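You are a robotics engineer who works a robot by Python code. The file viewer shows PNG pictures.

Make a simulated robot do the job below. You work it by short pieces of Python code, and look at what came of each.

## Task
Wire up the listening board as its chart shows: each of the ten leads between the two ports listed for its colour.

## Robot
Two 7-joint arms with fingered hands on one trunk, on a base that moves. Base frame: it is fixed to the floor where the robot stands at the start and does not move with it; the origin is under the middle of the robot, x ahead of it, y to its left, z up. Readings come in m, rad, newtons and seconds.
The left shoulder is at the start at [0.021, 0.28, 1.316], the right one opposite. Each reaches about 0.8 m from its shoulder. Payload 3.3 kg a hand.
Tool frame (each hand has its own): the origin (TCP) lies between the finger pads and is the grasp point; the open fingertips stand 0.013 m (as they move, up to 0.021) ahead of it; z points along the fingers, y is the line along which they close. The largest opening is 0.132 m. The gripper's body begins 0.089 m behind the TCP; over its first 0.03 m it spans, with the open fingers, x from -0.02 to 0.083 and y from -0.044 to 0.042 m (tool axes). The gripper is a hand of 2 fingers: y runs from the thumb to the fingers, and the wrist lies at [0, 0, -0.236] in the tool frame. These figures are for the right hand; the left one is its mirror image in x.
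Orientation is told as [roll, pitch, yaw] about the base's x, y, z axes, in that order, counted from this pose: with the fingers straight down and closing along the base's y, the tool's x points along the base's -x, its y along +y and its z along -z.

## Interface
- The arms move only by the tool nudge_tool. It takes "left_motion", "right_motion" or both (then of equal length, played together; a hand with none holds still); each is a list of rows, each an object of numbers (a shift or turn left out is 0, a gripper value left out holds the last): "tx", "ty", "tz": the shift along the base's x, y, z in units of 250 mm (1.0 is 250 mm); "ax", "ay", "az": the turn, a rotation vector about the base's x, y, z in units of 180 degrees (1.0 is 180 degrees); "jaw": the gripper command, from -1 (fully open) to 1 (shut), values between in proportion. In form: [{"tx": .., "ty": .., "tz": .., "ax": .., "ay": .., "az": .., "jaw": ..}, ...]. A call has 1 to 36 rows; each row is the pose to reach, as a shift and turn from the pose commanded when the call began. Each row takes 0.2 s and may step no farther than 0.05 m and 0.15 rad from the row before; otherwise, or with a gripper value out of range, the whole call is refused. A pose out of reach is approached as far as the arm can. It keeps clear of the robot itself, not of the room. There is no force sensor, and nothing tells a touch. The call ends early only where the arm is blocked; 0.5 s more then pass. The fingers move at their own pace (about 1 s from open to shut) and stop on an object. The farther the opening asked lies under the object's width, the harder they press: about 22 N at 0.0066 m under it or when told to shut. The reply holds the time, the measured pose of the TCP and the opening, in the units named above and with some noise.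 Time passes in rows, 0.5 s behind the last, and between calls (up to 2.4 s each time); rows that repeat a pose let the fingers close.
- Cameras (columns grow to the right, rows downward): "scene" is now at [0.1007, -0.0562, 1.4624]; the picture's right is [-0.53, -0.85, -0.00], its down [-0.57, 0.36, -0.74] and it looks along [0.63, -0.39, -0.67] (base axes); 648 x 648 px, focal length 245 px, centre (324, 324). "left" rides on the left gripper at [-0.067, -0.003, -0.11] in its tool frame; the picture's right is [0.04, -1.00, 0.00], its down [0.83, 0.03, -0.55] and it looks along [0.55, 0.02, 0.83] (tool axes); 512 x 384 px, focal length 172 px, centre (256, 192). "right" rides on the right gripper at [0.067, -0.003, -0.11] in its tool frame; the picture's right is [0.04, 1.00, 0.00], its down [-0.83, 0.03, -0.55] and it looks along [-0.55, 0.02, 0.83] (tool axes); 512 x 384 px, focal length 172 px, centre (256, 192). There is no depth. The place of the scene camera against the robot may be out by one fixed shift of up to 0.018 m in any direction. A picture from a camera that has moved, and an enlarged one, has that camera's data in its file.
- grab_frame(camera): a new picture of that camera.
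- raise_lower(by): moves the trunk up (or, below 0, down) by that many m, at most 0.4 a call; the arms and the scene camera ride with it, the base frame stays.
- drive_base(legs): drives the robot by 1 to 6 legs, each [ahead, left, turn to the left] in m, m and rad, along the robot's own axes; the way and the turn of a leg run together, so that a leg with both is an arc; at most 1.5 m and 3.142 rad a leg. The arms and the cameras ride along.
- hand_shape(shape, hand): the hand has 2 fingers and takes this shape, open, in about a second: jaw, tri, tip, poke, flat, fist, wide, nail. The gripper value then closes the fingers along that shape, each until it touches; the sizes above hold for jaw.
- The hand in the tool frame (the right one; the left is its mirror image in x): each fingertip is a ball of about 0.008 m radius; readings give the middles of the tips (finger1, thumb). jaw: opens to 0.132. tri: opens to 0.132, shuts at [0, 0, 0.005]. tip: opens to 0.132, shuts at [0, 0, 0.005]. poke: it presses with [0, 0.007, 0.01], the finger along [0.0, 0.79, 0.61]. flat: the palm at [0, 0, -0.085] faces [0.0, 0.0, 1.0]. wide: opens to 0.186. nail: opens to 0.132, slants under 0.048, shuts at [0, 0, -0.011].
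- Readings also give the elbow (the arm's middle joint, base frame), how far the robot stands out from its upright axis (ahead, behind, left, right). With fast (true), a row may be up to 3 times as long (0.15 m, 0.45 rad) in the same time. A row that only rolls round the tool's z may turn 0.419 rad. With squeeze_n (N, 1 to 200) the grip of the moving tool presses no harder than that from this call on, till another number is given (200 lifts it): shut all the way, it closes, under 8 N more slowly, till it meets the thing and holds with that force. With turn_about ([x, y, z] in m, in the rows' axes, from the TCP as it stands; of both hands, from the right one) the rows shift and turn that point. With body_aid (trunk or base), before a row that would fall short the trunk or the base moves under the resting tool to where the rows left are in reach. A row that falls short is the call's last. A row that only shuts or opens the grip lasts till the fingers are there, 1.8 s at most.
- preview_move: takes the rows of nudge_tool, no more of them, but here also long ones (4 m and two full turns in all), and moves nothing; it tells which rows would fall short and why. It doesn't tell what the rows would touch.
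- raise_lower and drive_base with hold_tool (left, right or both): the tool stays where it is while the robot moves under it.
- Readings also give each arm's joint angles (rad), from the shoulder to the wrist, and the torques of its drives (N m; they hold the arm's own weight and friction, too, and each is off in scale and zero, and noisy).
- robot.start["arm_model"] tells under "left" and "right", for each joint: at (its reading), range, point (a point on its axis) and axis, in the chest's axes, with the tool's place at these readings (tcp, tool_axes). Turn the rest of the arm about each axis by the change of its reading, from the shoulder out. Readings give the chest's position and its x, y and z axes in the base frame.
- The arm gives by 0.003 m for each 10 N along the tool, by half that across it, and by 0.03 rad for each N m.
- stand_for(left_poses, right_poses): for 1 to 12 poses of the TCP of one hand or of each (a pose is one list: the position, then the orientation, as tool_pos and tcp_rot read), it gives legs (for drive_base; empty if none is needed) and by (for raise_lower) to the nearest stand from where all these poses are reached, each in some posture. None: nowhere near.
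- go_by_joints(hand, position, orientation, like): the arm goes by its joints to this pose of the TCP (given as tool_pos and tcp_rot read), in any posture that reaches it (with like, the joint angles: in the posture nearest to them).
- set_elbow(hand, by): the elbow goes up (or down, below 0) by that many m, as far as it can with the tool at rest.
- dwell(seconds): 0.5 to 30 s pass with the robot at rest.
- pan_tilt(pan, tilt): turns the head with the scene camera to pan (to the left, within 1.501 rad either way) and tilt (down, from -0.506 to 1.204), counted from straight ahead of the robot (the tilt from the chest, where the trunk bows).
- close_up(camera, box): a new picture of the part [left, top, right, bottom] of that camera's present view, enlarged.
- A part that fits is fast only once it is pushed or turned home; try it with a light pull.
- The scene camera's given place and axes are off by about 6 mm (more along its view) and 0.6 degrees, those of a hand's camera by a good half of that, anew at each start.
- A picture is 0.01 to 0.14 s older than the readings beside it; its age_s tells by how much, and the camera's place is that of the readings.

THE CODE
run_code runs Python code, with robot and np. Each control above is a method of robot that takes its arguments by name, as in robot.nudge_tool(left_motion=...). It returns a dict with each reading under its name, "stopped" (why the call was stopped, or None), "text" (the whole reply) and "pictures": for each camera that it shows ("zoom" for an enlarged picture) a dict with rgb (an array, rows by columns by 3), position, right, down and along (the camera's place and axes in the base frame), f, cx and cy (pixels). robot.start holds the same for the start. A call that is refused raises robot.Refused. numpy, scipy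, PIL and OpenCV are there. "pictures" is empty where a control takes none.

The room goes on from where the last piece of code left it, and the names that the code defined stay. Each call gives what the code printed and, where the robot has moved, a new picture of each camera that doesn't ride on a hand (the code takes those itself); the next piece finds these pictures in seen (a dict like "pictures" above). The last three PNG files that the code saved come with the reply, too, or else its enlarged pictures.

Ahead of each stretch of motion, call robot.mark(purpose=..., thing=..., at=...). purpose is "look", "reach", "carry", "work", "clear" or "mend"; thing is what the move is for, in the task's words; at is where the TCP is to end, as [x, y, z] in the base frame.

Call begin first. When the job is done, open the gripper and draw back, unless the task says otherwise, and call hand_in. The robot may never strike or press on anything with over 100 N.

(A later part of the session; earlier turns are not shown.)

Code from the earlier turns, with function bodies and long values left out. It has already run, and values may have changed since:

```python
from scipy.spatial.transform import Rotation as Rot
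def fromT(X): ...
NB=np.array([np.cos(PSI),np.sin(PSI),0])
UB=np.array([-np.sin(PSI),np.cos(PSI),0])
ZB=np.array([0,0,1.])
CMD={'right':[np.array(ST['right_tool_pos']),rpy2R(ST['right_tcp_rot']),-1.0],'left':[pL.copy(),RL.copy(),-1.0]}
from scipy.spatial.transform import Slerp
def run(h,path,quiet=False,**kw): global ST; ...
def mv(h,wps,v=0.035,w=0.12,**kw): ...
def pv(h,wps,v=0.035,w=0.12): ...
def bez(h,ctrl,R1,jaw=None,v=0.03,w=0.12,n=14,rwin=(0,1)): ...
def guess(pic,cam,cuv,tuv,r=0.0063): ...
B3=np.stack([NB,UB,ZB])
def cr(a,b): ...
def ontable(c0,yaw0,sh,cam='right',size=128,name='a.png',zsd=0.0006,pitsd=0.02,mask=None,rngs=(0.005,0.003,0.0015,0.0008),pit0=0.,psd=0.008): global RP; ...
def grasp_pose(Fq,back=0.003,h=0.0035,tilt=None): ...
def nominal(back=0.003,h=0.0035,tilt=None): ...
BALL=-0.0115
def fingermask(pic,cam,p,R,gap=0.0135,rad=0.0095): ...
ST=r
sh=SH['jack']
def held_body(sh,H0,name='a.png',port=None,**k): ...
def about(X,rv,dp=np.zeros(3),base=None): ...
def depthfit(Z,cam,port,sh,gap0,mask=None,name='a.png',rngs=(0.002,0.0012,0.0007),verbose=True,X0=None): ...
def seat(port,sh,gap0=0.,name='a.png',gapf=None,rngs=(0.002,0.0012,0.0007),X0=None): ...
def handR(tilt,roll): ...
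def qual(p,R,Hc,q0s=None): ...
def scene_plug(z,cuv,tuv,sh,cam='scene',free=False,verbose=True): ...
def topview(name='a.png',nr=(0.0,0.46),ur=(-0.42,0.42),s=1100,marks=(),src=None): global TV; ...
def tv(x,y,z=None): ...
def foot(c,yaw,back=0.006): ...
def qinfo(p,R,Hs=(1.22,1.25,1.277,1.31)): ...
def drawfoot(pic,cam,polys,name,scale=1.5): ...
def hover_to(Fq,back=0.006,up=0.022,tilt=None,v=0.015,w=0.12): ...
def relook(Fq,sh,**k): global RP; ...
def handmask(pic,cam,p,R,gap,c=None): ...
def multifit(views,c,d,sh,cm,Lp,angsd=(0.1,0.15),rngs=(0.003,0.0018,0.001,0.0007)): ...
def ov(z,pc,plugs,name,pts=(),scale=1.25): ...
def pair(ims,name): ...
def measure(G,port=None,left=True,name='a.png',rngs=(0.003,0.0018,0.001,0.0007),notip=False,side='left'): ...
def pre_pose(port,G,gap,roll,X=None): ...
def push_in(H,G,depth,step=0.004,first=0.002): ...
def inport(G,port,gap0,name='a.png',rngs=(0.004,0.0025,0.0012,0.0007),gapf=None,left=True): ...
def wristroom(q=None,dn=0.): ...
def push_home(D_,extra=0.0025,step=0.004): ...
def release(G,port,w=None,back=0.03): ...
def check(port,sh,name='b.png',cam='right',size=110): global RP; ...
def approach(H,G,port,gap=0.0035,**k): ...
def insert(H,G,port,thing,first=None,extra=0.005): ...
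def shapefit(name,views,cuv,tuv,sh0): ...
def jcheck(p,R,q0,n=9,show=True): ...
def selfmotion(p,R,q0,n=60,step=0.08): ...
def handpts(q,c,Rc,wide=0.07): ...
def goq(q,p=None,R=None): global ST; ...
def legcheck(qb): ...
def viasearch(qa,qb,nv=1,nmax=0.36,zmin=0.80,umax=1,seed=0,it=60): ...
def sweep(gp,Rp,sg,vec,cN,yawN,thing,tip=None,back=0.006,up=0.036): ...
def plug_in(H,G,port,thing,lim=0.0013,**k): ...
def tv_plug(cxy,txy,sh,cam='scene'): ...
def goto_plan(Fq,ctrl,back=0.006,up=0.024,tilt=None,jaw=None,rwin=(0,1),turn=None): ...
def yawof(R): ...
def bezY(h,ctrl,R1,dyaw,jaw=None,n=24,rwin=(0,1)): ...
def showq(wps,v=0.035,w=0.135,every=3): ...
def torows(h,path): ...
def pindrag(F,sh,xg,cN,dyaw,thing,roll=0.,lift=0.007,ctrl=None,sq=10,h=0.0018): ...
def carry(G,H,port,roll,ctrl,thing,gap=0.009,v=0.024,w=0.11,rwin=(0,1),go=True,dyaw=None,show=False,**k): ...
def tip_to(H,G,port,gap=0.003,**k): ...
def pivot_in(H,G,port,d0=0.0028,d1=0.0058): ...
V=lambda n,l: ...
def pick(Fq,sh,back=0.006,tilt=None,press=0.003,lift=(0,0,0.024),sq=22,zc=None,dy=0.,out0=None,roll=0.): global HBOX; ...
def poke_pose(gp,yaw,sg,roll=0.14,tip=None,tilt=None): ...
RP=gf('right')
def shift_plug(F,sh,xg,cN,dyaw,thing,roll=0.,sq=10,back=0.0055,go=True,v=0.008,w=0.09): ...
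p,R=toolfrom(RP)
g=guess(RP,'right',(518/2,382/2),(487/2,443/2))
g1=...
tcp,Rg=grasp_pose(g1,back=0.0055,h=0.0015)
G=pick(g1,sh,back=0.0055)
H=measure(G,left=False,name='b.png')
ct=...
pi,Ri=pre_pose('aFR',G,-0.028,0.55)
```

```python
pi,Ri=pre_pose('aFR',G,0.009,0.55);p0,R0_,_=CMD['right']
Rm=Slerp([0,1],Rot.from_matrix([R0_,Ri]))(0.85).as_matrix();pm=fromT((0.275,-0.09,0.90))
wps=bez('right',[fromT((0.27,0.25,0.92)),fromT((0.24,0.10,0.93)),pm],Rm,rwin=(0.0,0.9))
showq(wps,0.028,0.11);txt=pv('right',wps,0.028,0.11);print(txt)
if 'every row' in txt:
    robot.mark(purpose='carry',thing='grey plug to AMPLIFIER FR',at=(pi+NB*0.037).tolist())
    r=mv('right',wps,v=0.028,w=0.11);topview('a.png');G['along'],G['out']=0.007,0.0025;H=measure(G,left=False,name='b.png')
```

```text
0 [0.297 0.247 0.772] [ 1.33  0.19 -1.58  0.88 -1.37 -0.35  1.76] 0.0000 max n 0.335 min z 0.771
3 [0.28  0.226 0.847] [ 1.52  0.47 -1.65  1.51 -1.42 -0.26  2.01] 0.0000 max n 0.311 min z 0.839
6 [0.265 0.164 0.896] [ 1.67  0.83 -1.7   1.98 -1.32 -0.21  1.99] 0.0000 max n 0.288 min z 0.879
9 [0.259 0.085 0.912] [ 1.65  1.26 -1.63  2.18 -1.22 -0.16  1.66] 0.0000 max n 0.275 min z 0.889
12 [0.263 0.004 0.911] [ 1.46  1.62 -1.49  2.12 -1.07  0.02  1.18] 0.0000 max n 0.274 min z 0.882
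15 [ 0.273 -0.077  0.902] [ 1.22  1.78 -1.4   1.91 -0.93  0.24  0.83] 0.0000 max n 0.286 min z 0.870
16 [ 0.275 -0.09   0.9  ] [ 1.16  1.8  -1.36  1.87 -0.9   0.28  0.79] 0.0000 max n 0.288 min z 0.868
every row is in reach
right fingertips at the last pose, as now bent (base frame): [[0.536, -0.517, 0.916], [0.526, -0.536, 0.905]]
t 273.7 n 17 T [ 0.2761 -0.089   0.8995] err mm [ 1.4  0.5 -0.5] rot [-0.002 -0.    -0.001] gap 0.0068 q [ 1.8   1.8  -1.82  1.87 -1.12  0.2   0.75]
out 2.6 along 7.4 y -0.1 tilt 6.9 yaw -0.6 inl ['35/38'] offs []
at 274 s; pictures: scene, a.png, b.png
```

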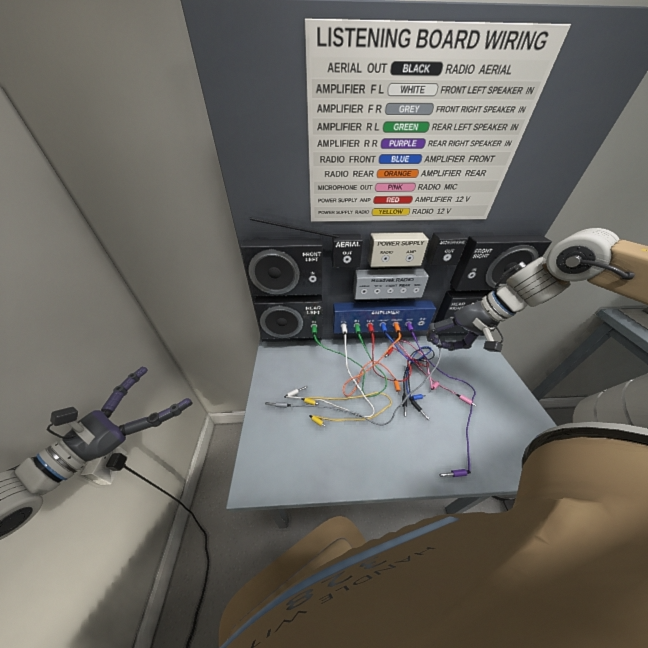

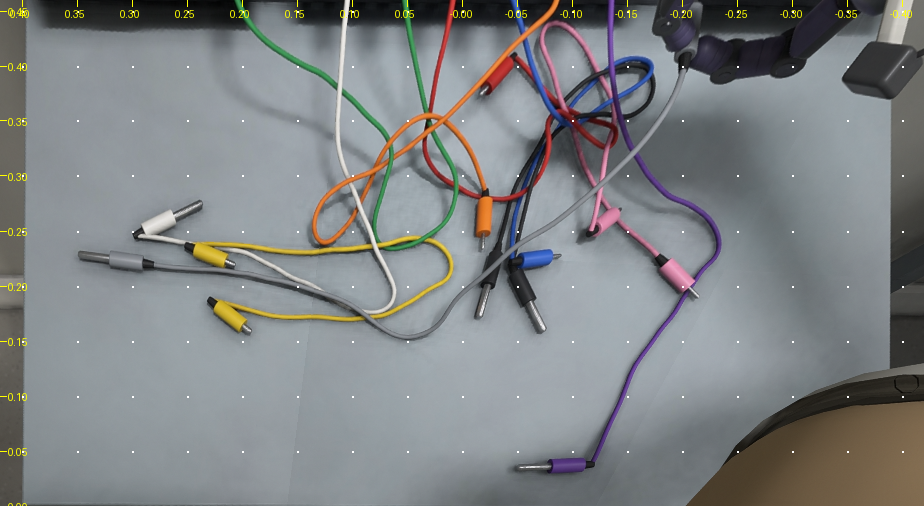

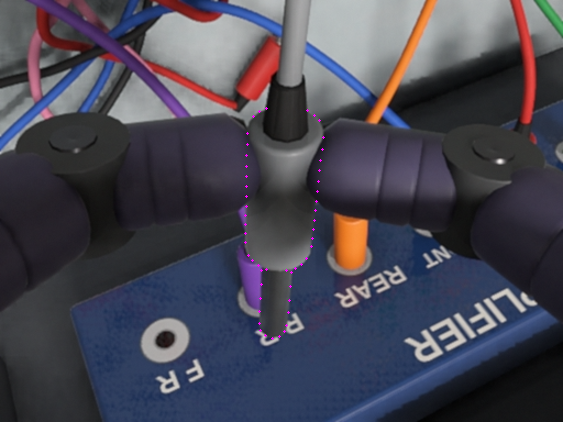

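```python
G['hd']=nominal(tilt=np.radians(10))[1];G['hc']=np.array([0,0,BALL])+G['hd']*0.0074+np.array([G['hd'][2],0,-G['hd'][0]])*0.003
ct=[lambda p,q:p+NB*0.015-UB*0.04-ZB*0.02,lambda p,q:q-NB*0.045-UB*0.015+ZB*0.004]
hd0,hc0=H['hd'],H['hc']
pi,Ri=pre_pose('aFR',G,0.012,0.55);p0=CMD['right'][0]
wps=bez('right',[f(p0,pi) for f in ctrl]+[pi],Ri) if False else bez('right',[f(p0,pi) for f in ct]+[pi],Ri)
txt=pv('right',wps+[(pi+NB*0.04,Ri)],0.018,0.1);print(txt)
r=mv('right',wps,v=0.018,w=0.1);print(wristroom(dn=0.012+sh[3]))
G['hd'],G['hc']=hd0,hc0;G['along'],G['out']=H['along'],H['out']
H=measure(G,'aFR')
```

```text
every row is in reach
right fingertips at the last pose, as now bent (base frame): [[0.638, -0.588, 0.85], [0.63, -0.606, 0.839]]
t 275.7 n 8 T [ 0.3581 -0.1161  0.8349] err mm [ 0.3 -1.5 -0.3] rot [-0.003  0.003 -0.001] gap 0.0068 q [ 1.59  1.47 -2.05  1.23 -0.71  0.59  0.51]
[ 7. 41.]
out 4.2 along 8.9 y -0.5 tilt 5.7 yaw -0.6 inl ['26/32', '38/41'] offs [ 0.4 -0.2]
   ring 38 [-0.9  0.3] ringL 38 [4.2 0.6] dir [-0.048  0.055] tip [-10.3  -2.1   0.9]
at 276 s; pictures: scene, a.png
```

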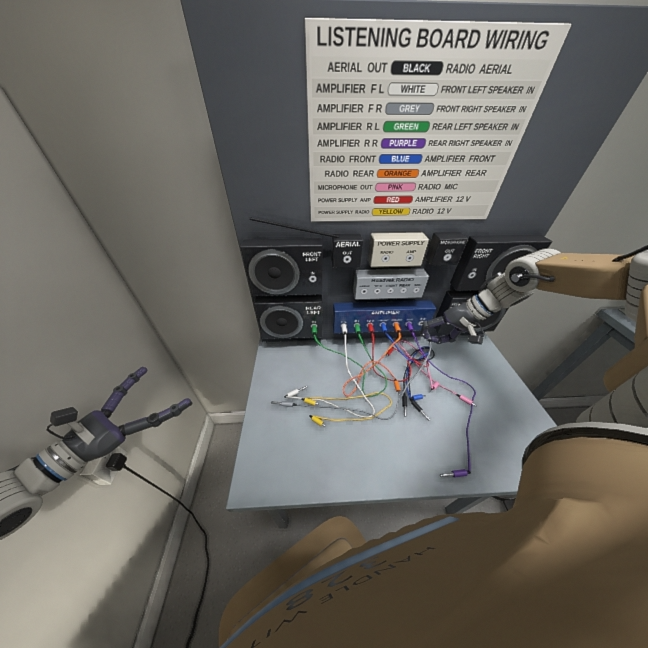

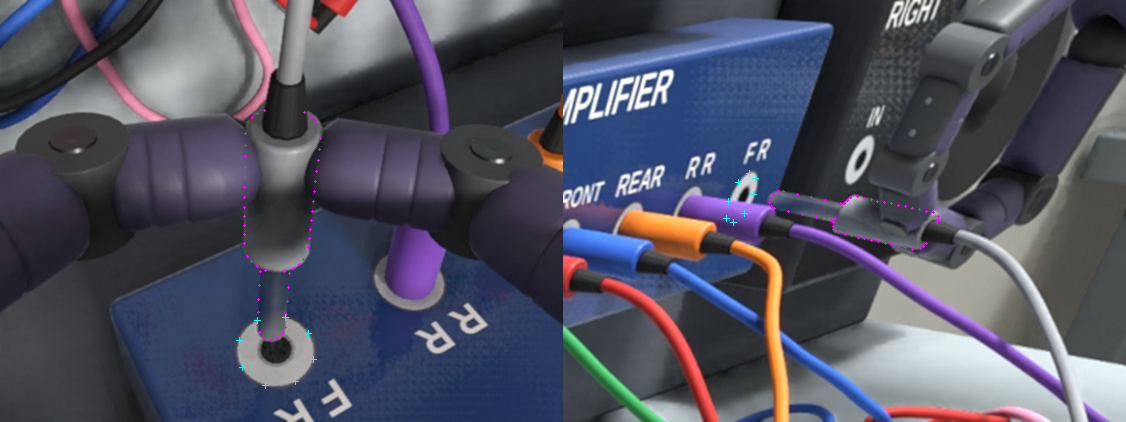

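```python
robot.mark(purpose='work',thing='grey plug into AMPLIFIER FR',at=(CMD['right'][0]+NB*0.039).tolist())
H=tip_to(H,G,'aFR',gap=0.003)
```

```text
t 276.4 n 2 T [ 0.3659 -0.1126  0.8333] err mm [ 1.4 -0.3 -1. ] rot [-0.003  0.003 -0.001] gap 0.0068 q [ 1.58  1.44 -2.05  1.2  -0.7   0.61  0.52]
out 4.2 along 8.3 y -0.4 tilt 4.3 yaw -0.8 inl ['27/28', '31/40'] offs [-0.  -0.3]
   ring 39 [-0.7  0.2] ringL 31 [4.9 0.6] dir [-0.063  0.075] tip [-2.5  0.3  0.4]
at 276 s; pictures: scene, a.png
```

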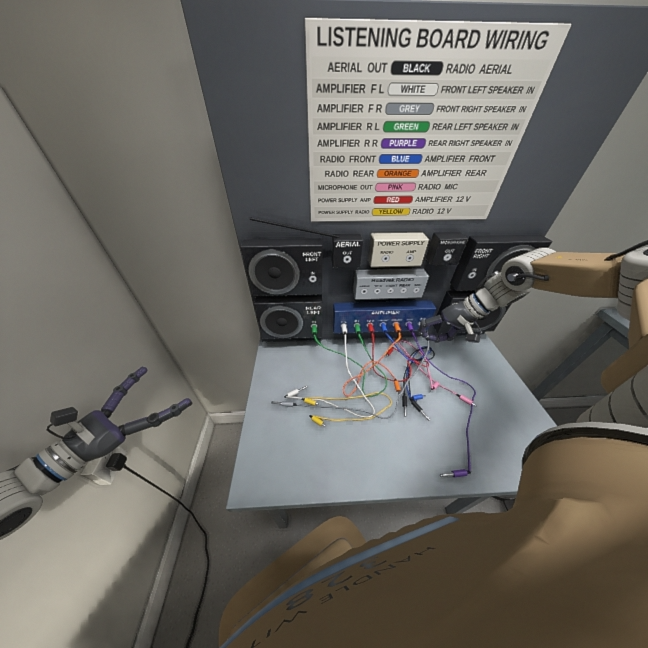

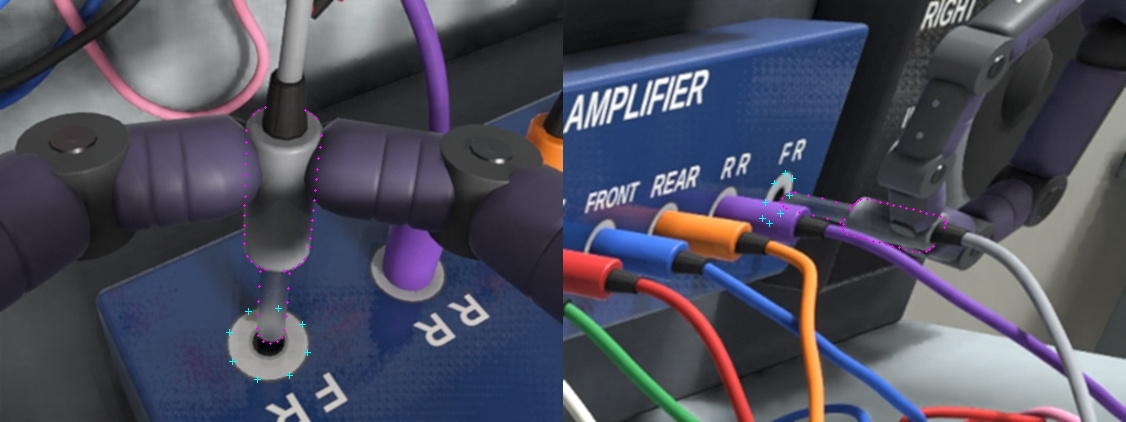

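```python
def pivot_in(H,G,port,d0=0.0028,d1=0.0058,k=1.15):
    sh=G['sh'];p0,R0_,_=CMD['right'];e=H['e'];dl=(B3@H['d'])[1:]*(sh[1]/2+sh[3]+H['along'])*k;V=lambda n,l:p0+B3.T@np.array([n-e[0],l[0]-e[1],l[1]-e[2]])
    path=[V(min(-0.001,e[0]+0.002),dl*0),V(d0,dl*0),V(d0+(d1-d0)*0.2,dl*0.5),V(d0+(d1-d0)*0.5,dl),V(d1,dl)]
    r=run('right',[(p,R0_,1.0) for p in path]);print('torques',r['right_joint torques']);G['along'],G['out']=H['along'],H['out']
    G['hd']=R0_.T@NB;G['hc']=np.array([0,0.0004,BALL])+G['hd']*H['along']+np.array([G['hd'][2],0,-G['hd'][0]])*H['out']
    return measure(G,port,notip=True)
print(ST['right_joint torques'])
H2=pivot_in(H,G,'aFR',d0=0.004,d1=0.008,k=1.1)
```

```text
[6.14, 1.18, 4.63, -1.14, 0.61, 0.15, 0.09]
t 277.7 n 5 T [ 0.376  -0.1168  0.8381] err mm [ 1.  -0.3 -0. ] rot [-0.003  0.003 -0.   ] gap 0.0068 q [ 1.58  1.4  -2.06  1.12 -0.72  0.66  0.49]
torques [6.91, 0.6, 4.49, -1.95, 0.55, 0.17, 0.02]
out 5.0 along 9.2 y -0.3 tilt 9.5 yaw -0.5 inl ['17/19', '29/31'] offs [ 0.2 -0.2]
   ring 37 [-0.3 -0.6] ringL 30 [5.2 0.5] dir [-0.011  0.   ] tip [ 6.7 -0.8  1.2]
at 278 s; pictures: scene, a.png
```

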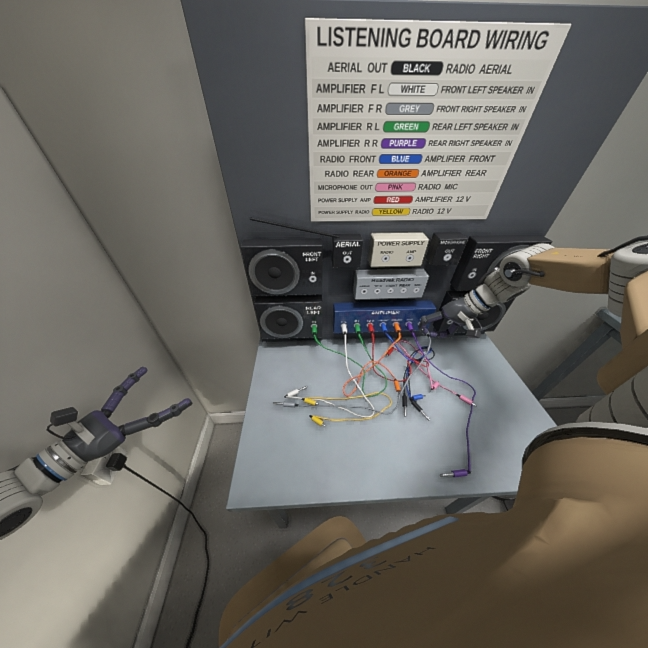

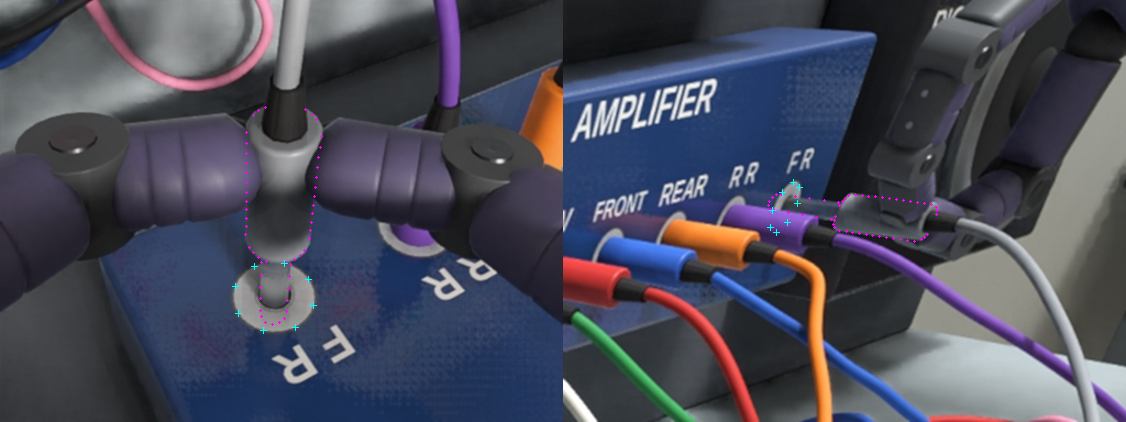

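```python
D_=dict(gap=sh[3]-H2['e'][0]);print(wristroom(dn=D_['gap']))
push_home(D_,extra=0.005);D_=inport(G,'aFR',0.0,name='b.png',rngs=(0.003,0.002,0.001,0.0007))
```

```text
[ 9. 44.]
t 279.3 n 7 T [ 0.3977 -0.116   0.8372] err mm [-3.2  2.5 -0.9] rot [-0.     0.005  0.003] gap 0.0064 q [ 1.54  1.28 -2.08  0.92 -0.7   0.78  0.49]
torques [10.71, 1.42, 5.97, -5.28, 2.68, -1.36, 0.07]
aFR gap -1.0 mm port off [-1.   0.7] inl body 16/21 ring 28/32
   in hand: out 3.8 along 6.7 y 0.2 tilt 9.6
   side: aFR gap 0.3 mm port off [4.6 0.7] inl body 13/27 ring 20/23
at 279 s; pictures: scene, b.png
```

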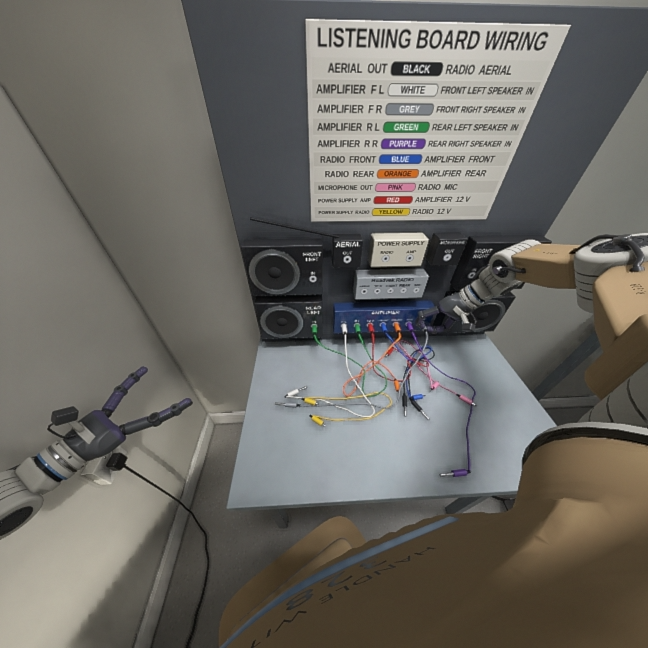

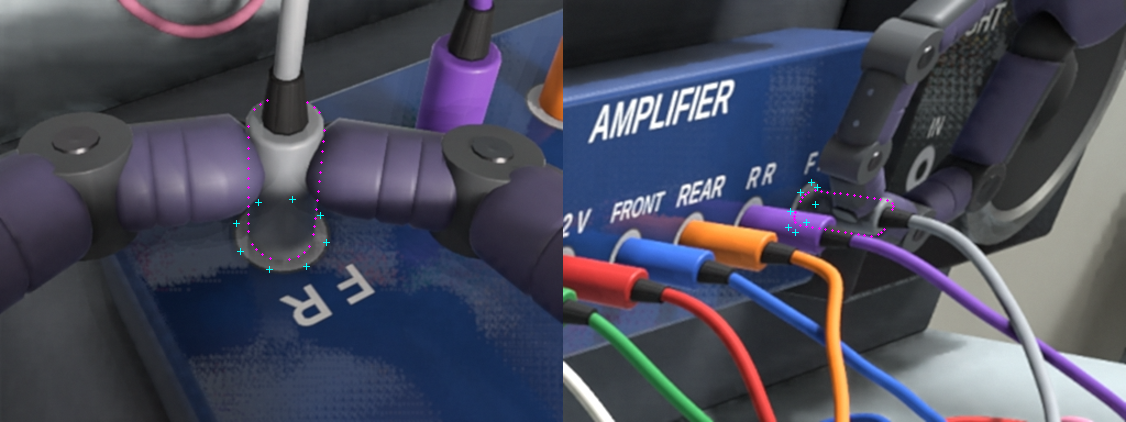

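```python
D_['gap']=0.0
push_home(D_,extra=0.0015);D_=inport(G,'aFR',0.0,name='c.png',rngs=(0.003,0.002,0.001,0.0007))
release(G,'aFR');topview('a.png')
```

```text
t 279.7 n 1 T [ 0.3979 -0.116   0.8372] err mm [-4.4  3.  -0.9] rot [0.001 0.007 0.003] gap 0.0064 q [ 1.53  1.27 -2.08  0.9  -0.7   0.78  0.49]
torques [11.77, 1.21, 7.02, -6.17, 3.66, -1.76, 0.1]
aFR gap -0.9 mm port off [-1.   0.7] inl body 11/20 ring 27/31
   in hand: out 3.7 along 6.3 y 0.2 tilt 9.5
   side: aFR gap -2.3 mm port off [-0.2  1.2] inl body 14/26 ring 21/23
t 282.5 n 8 T [ 0.3479 -0.1355  0.8708] err mm [0.  0.8 0.8] rot [-0.005  0.    -0.003] gap 0.0211 q [ 1.75  1.55 -2.02  1.25 -0.95  0.57  0.38]
aFR gap -0.7 mm port off [-0.2 -0. ] inl body 24/38 ring 34/34
at 282 s; pictures: scene, c.png, b.png, a.png
```

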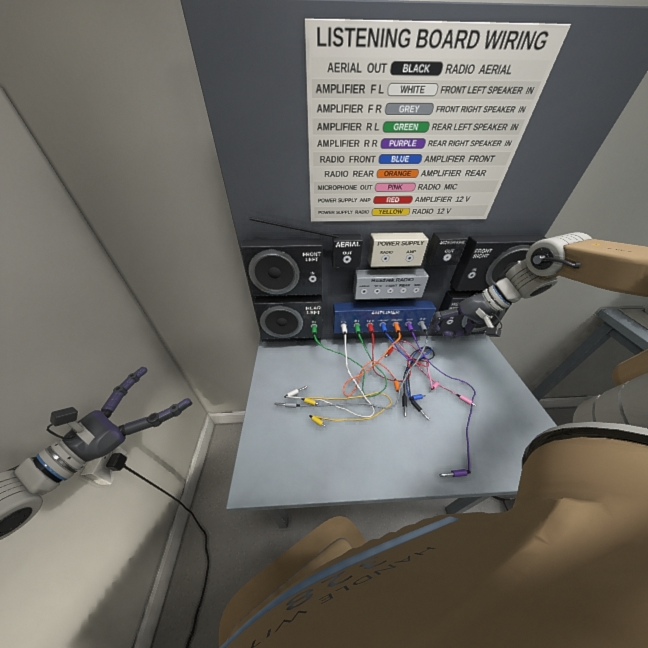

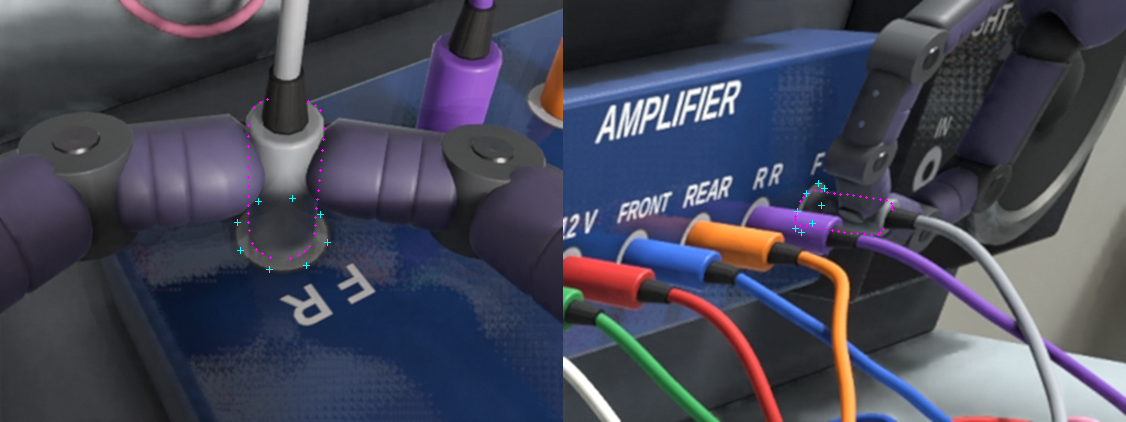

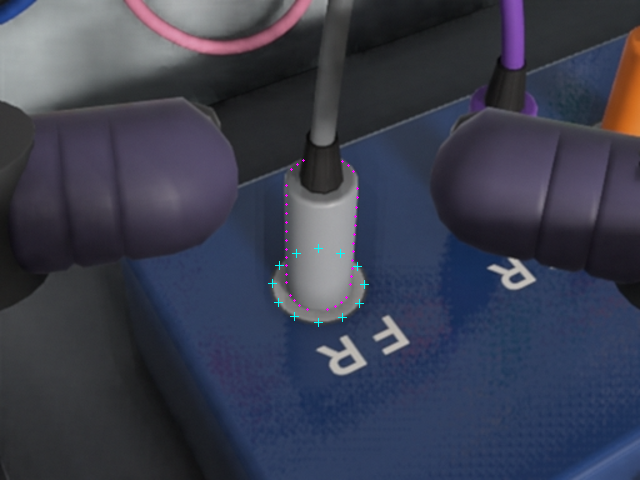

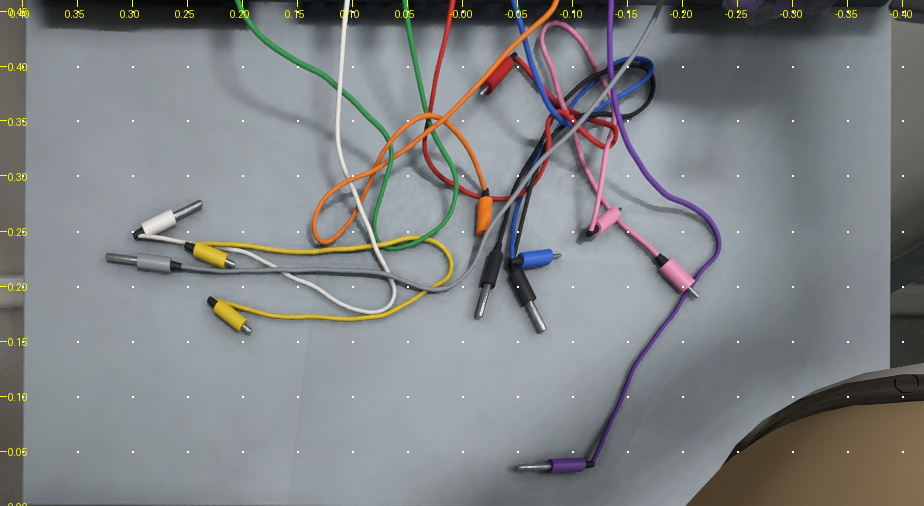

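```python
pB=tv_plug((569,465),(520,467),sh)
wps,tcp,Rg=goto_plan(pB,[lambda p,q:p-NB*0.10,lambda p,q:q+ZB*0.08+NB*0.05],up=0.024,rwin=(0.1,1))
showq(wps+[(tcp,Rg)]);txt=pv('right',wps+[(tcp-ZB*0.004,Rg)],v=0.035,w=0.135);print(txt)
Gn=dict(sh=sh,hd=nominal(tilt=np.radians(10))[1]);Gn['hc']=np.array([0,0,BALL])+Gn['hd']*0.006+np.array([0,0,0.002])
for roll in (0.1,0.25,0.4):print(roll);qinfo(*pre_pose('RR',Gn,-0.028,roll),Hs=(1.196,1.226))
```

```text
plug T [ 0.0369 -0.0981  0.7473] yaw-board 1.632 pit 0.036 inl 30 37 51
0 [ 0.331 -0.136  0.87 ] [ 1.62  1.6  -1.89  1.31 -0.95  0.55  0.38] 0.0000 max n 0.346 min z 0.833
3 [ 0.247 -0.13   0.862] [ 1.3   1.79 -1.64  1.68 -0.91  0.45  0.13] 0.0000 max n 0.271 min z 0.832
6 [ 0.169 -0.121  0.844] [ 1.03  1.92 -1.57  1.99 -0.76  0.31 -0.14] 0.0000 max n 0.216 min z 0.823
9 [ 0.1   -0.112  0.815] [ 0.79  1.95 -1.6   2.23 -0.57  0.06 -0.47] 0.0000 max n 0.163 min z 0.804
12 [ 0.047 -0.107  0.774] [ 0.54  1.84 -1.68  2.34 -0.34 -0.28 -0.88] 0.0000 max n 0.117 min z 0.772
14 [ 0.037 -0.102  0.737] [ 0.38  1.7  -1.65  2.27 -0.21 -0.39 -1.01] 0.0000 max n 0.107 min z 0.737
every row is in reach
right fingertips at the last pose, as now bent (base frame): [[0.292, -0.438, 0.744], [0.329, -0.451, 0.745]]
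0.1
1.196 [ 1.21  1.18 -1.18  0.57 -1.32  0.01 -0.13] 0.15
1.226 [ 1.17  1.13 -1.29  0.51 -1.22  0.12 -0.12] 0.25
0.25
1.196 [ 1.46  1.16 -1.93  0.55 -1.06  0.62  0.08] 0.35
1.226 [ 1.35  1.13 -1.96  0.52 -0.92  0.69  0.16] 0.32
0.4
1.196 [ 1.43  1.14 -2.21  0.46 -0.76  1.01  0.3 ] 0.26
1.226 [ 1.28  1.11 -2.17  0.42 -0.56  1.05  0.44] 0.22
at 282 s; pictures: scene, 733_zoom.png
```

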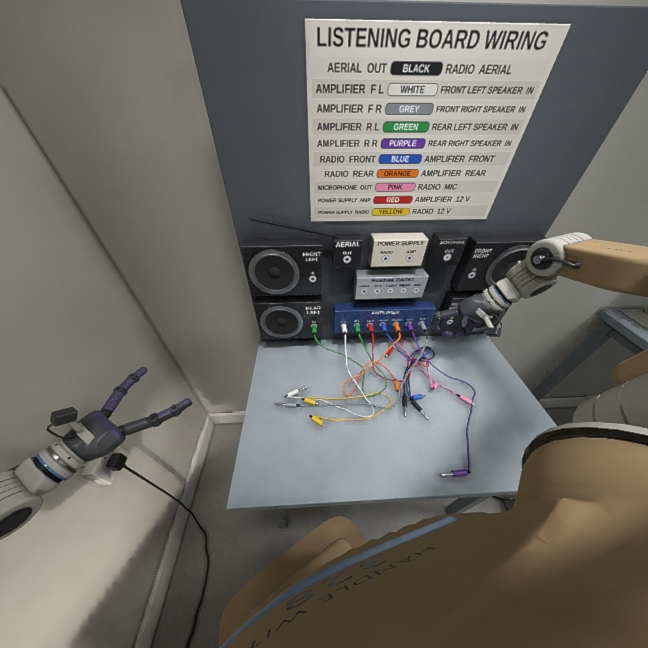

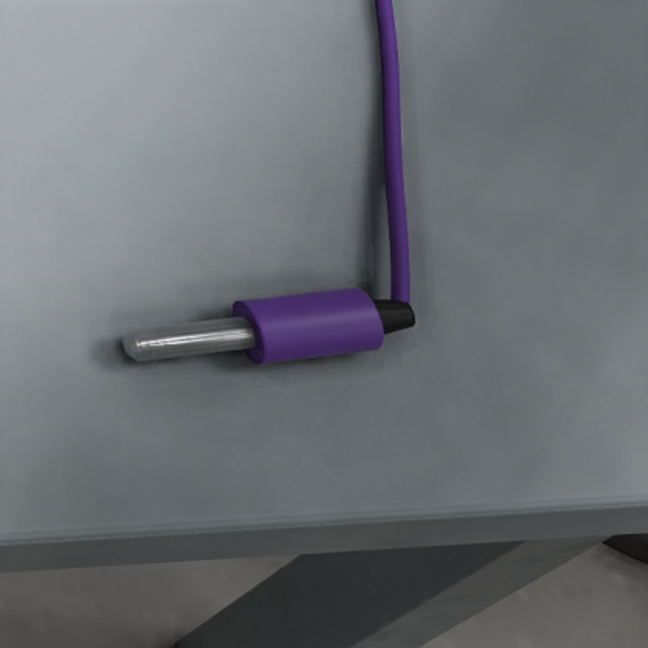

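```python
robot.mark(purpose='reach',thing='purple plug',at=tcp.tolist())
r=mv('right',wps,v=0.032,w=0.135)
pB=relook(pB,sh)
```

```text
t 286.0 n 15 T [ 0.0373 -0.1064  0.7619] err mm [-0.   0.   0.8] rot [-0.005  0.003  0.005] gap 0.0209 q [ 1.72  2.06 -2.46  2.34 -0.88 -0.4  -1.04]
plug T [ 0.0363 -0.0968  0.7494] yaw-board 1.627 pit 0.012 inl 34 47 53
at 286 s; pictures: scene, a.png
```

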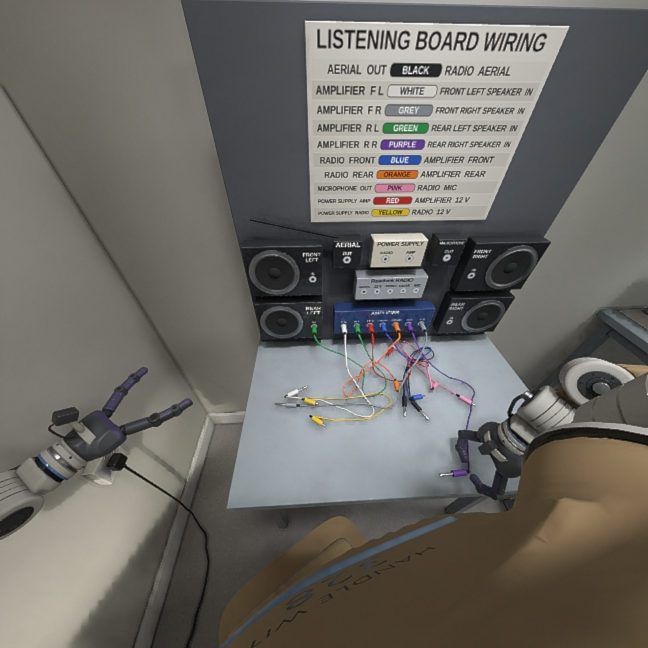

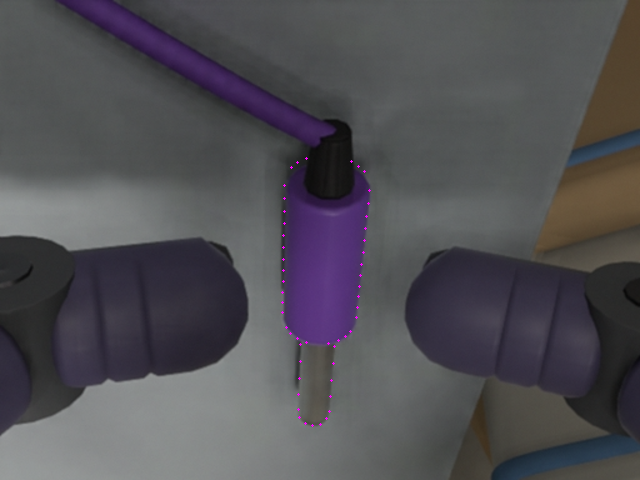

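```python
tcp,Rg=grasp_pose(pB,back=0.0055,h=0.0015);txt=pv('right',[(tcp-ZB*0.004,Rg)]);print(txt)
if 'every row' in txt:
    G=pick(pB,sh,back=0.0055)
    H=measure(G,left=False,name='b.png')
    ct=[lambda p,q:p+ZB*0.08+NB*0.04-UB*0.06,lambda p,q:q-NB*0.13-UB*0.08+ZB*0.02,lambda p,q:q-NB*0.05-UB*0.01]
    carry(G,H,'RR',0.25,ct,'purple plug to REAR RIGHT SPEAKER IN',rwin=(0.05,0.85),show=True,go=False)
```

```text
every row is in reach
right fingertips at the last pose, as now bent (base frame): [[0.293, -0.436, 0.747], [0.328, -0.449, 0.747]]
t 288.3 n 8 T [ 0.0372 -0.1012  0.7362] err mm [ 0.4 -0.   1. ] rot [ 0.001  0.001 -0.003] gap 0.0111 q [ 1.48  1.82 -2.54  2.27 -0.48 -0.41 -1.05]
t 290.0 n 4 T [ 0.036  -0.1015  0.7589] err mm [-0.8  0.1 -0.3] rot [ 0.002  0.002 -0.003] gap 0.0083 q [ 1.3   1.87 -2.3   2.35 -0.55 -0.4  -1.01]
out 2.5 along 8.0 y -0.9 tilt 10.5 yaw 0.2 inl ['32/37'] offs []
0 [ 0.042 -0.108  0.767] [ 1.16  1.87 -2.16  2.33 -0.53 -0.35 -0.99] 0.0000 max n 0.112 min z 0.767
3 [ 0.083 -0.151  0.804] [ 0.91  2.   -1.78  2.24 -0.58 -0.06 -0.79] 0.0000 max n 0.151 min z 0.802
6 [ 0.137 -0.19   0.827] [ 0.78  2.02 -1.58  2.03 -0.58  0.18 -0.54] 0.0000 max n 0.198 min z 0.821
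9 [ 0.199 -0.218  0.839] [ 0.7   1.94 -1.42  1.78 -0.63  0.35 -0.27] 0.0000 max n 0.246 min z 0.829
12 [ 0.258 -0.228  0.842] [ 0.62  1.82 -1.24  1.54 -0.72  0.42 -0.  ] 0.0000 max n 0.287 min z 0.828
15 [ 0.309 -0.221  0.839] [ 0.56  1.67 -1.01  1.34 -0.88  0.38  0.23] 0.0000 max n 0.325 min z 0.823
18 [ 0.358 -0.206  0.836] [ 0.79  1.4  -0.87  0.96 -1.23  0.2   0.06] 0.0000 max n 0.373 min z 0.819
18 [ 0.358 -0.206  0.836] [ 0.79  1.4  -0.87  0.96 -1.23  0.2   0.06] 0.0000 max n 0.373 min z 0.819
every row is in reach
at 290 s; pictures: scene, c.png, b.png
```

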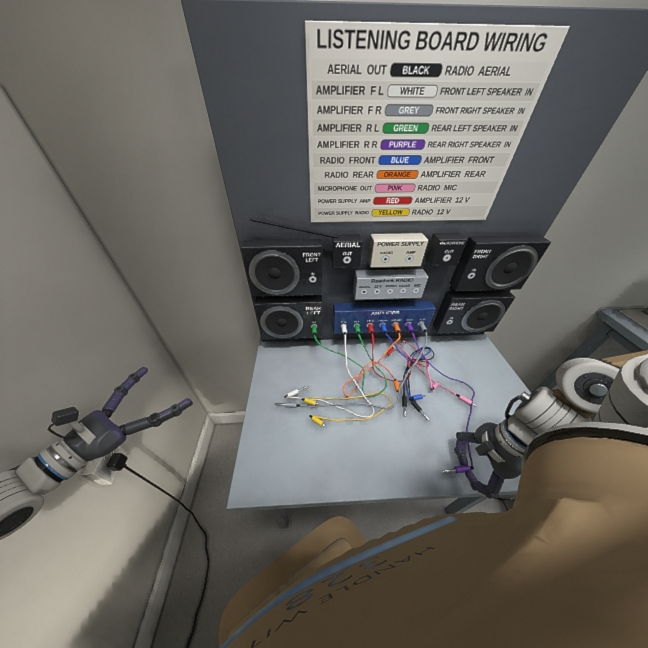

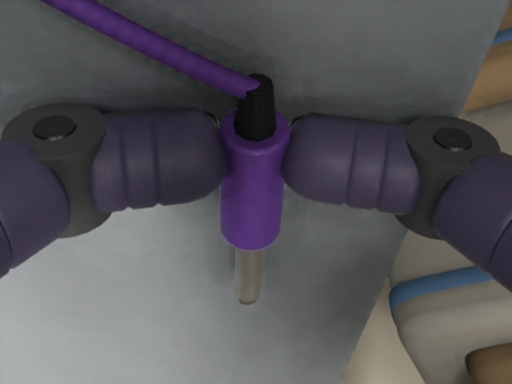

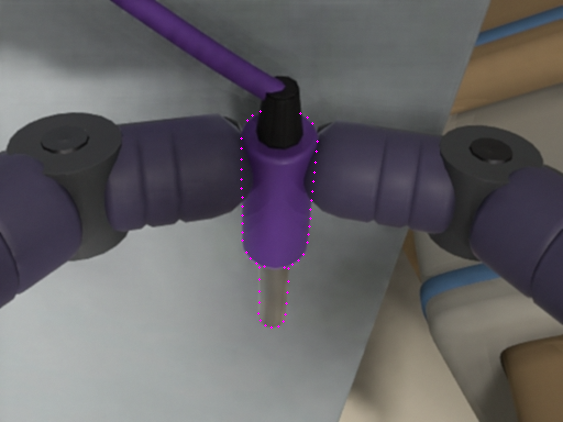

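```python
ct=[lambda p,q:p+ZB*0.07+NB*0.03-UB*0.12,lambda p,q:q-NB*0.15-UB*0.17+ZB*0.01,lambda p,q:q-NB*0.06-UB*0.02]
H=carry(G,H,'RR',0.25,ct,'purple plug to REAR RIGHT SPEAKER IN',rwin=(0.05,0.85))
```

```text
every row is in reach
t 294.5 n 21 T [ 0.3594 -0.2051  0.837 ] err mm [1.2 0.4 0.7] rot [0.002 0.002 0.003] gap 0.0078 q [ 1.38  1.47 -1.64  1.08 -1.07  0.34  0.21]
wrist room at home [15. 39.]
out 2.3 along 7.2 y -0.9 tilt 11.6 yaw -0.4 inl ['29/34', '27/41'] offs [-0.2 -0.2]
   ring 39 [-1.6  1.5] ringL 48 [1.5 2. ] dir [-0.004 -0.02 ] tip [-7.7  1.  -1.5]
at 295 s; pictures: scene, a.png
```

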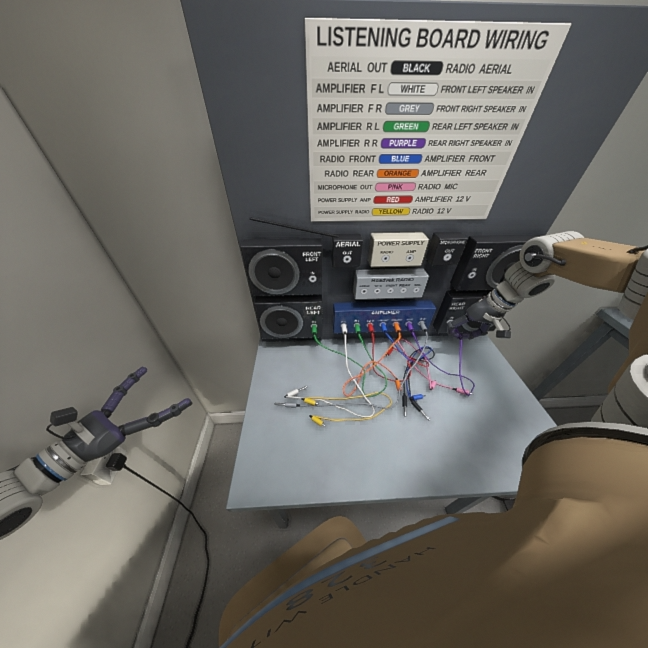

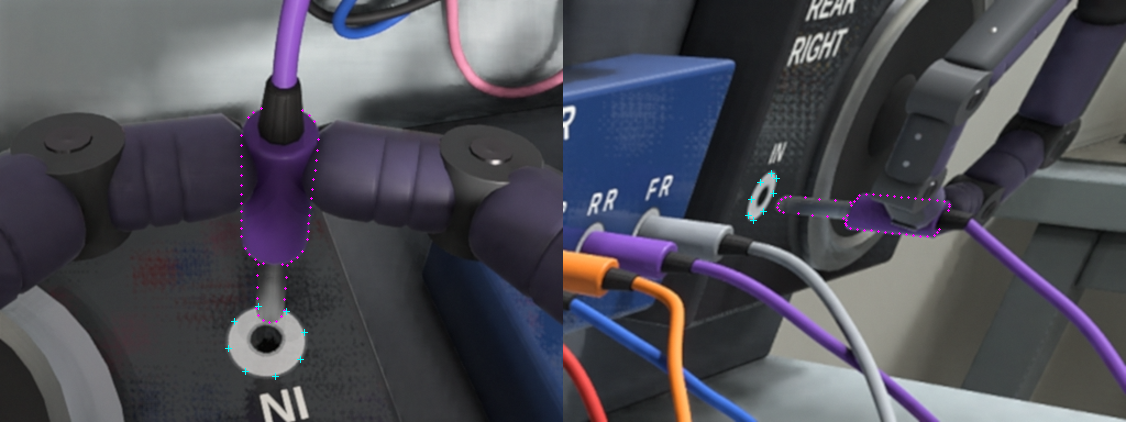

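```python
H,D_=plug_in(H,G,'RR','purple plug into REAR RIGHT SPEAKER IN')
```

```text
t 297.8 n 2 T [ 0.3632 -0.2076  0.837 ] err mm [ 0.1 -0.5  0.2] rot [ 0.004  0.003 -0.002] gap 0.0078 q [ 1.37  1.47 -1.64  1.08 -1.05  0.34  0.2 ]
out 2.7 along 7.7 y -0.9 tilt 11.6 yaw -0.5 inl ['31/31', '32/42'] offs [-0.  -0.3]
   ring 39 [-0.5  1.8] ringL 48 [1.7 2.1] dir [-0.006 -0.005] tip [-4.  -0.4 -0.5]
t 299.5 n 6 T [ 0.3813 -0.2086  0.8373] err mm [-0.1 -1.6  0.2] rot [0.001 0.001 0.001] gap 0.0067 q [ 1.39  1.39 -1.66  0.92 -1.08  0.38  0.13]
torques [7.34, 3.3, 4.98, -1.11, 1.29, -0.09, 0.1]
RR gap 16.2 mm port off [0.2 0.1] inl body 13/21 ring 36/36
   in hand: out 3.4 along 8.0 y -0.2 tilt 11.6
   side: RR gap 15.6 mm port off [1.7 1.8] inl body 20/27 ring 43/43
t 301.5 n 6 T [ 0.3985 -0.2092  0.8369] err mm [-4.  -0.5 -0.2] rot [0.003 0.007 0.001] gap 0.0063 q [ 1.42  1.24 -1.74  0.63 -1.12  0.49  0.02]
torques [12.31, 1.51, 6.71, -3.62, 5.11, -0.53, 0.09]
RR gap -0.5 mm port off [-1.6  1.2] inl body 14/21 ring 32/32
   in hand: out 3.0 along 6.8 y 0.2 tilt 11.4
   side: RR gap -0.1 mm port off [4.2 1.3] inl body 21/26 ring 20/21
at 302 s; pictures: scene, a.png, b.png
```

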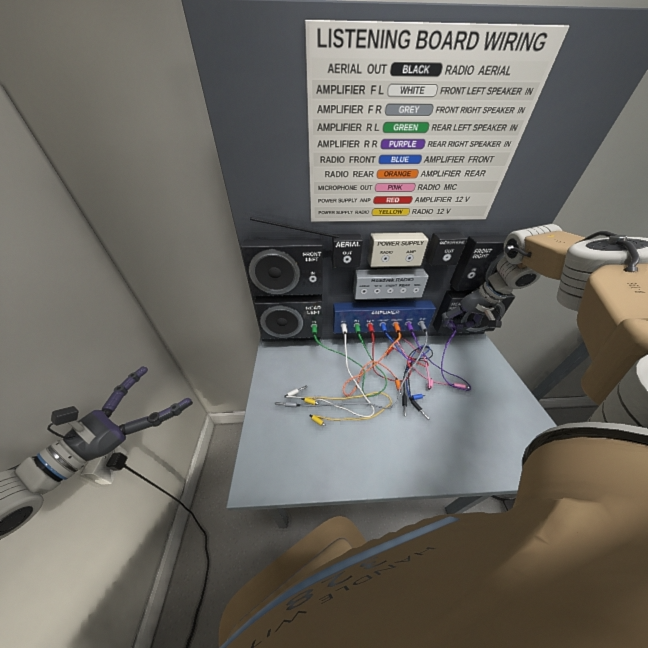

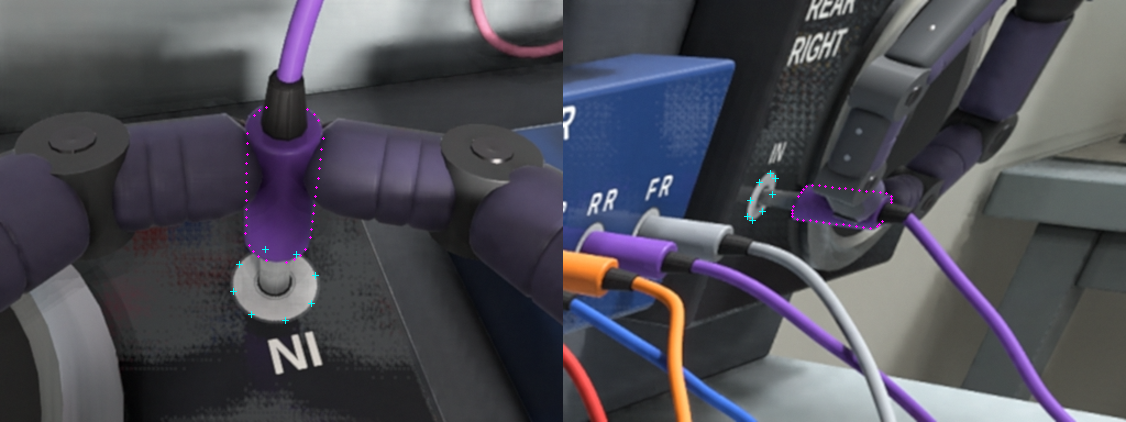

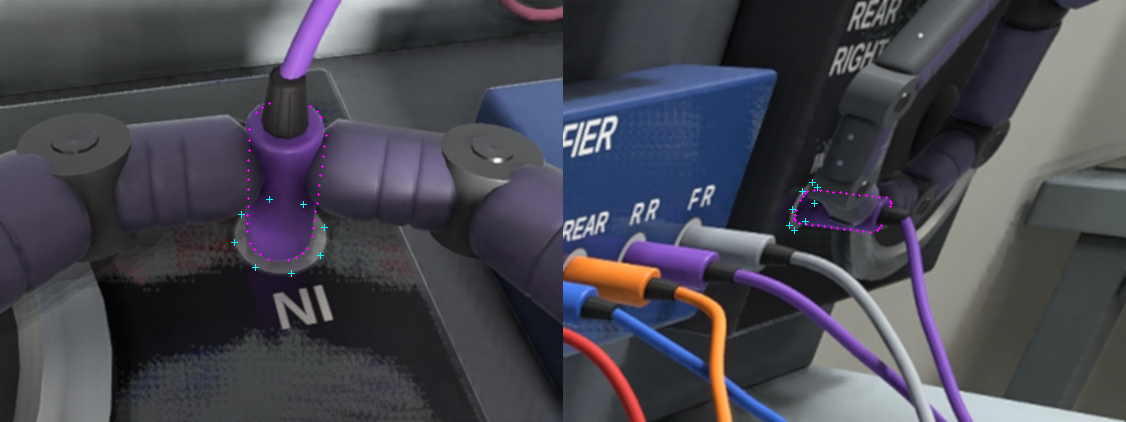

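```python
release(G,'RR');topview('a.png');topview('c.png',nr=(0.12,0.34),ur=(0.10,0.40),s=3000)
```

```text
t 304.5 n 8 T [ 0.3455 -0.2161  0.8748] err mm [-0.4  0.2  1.7] rot [-0.001 -0.001  0.   ] gap 0.0215 q [ 1.48  1.58 -1.59  1.19 -1.2   0.27  0.17]
RR gap -0.3 mm port off [-0.5  1.4] inl body 29/38 ring 32/34
at 305 s; pictures: scene, b.png, a.png, c.png
```

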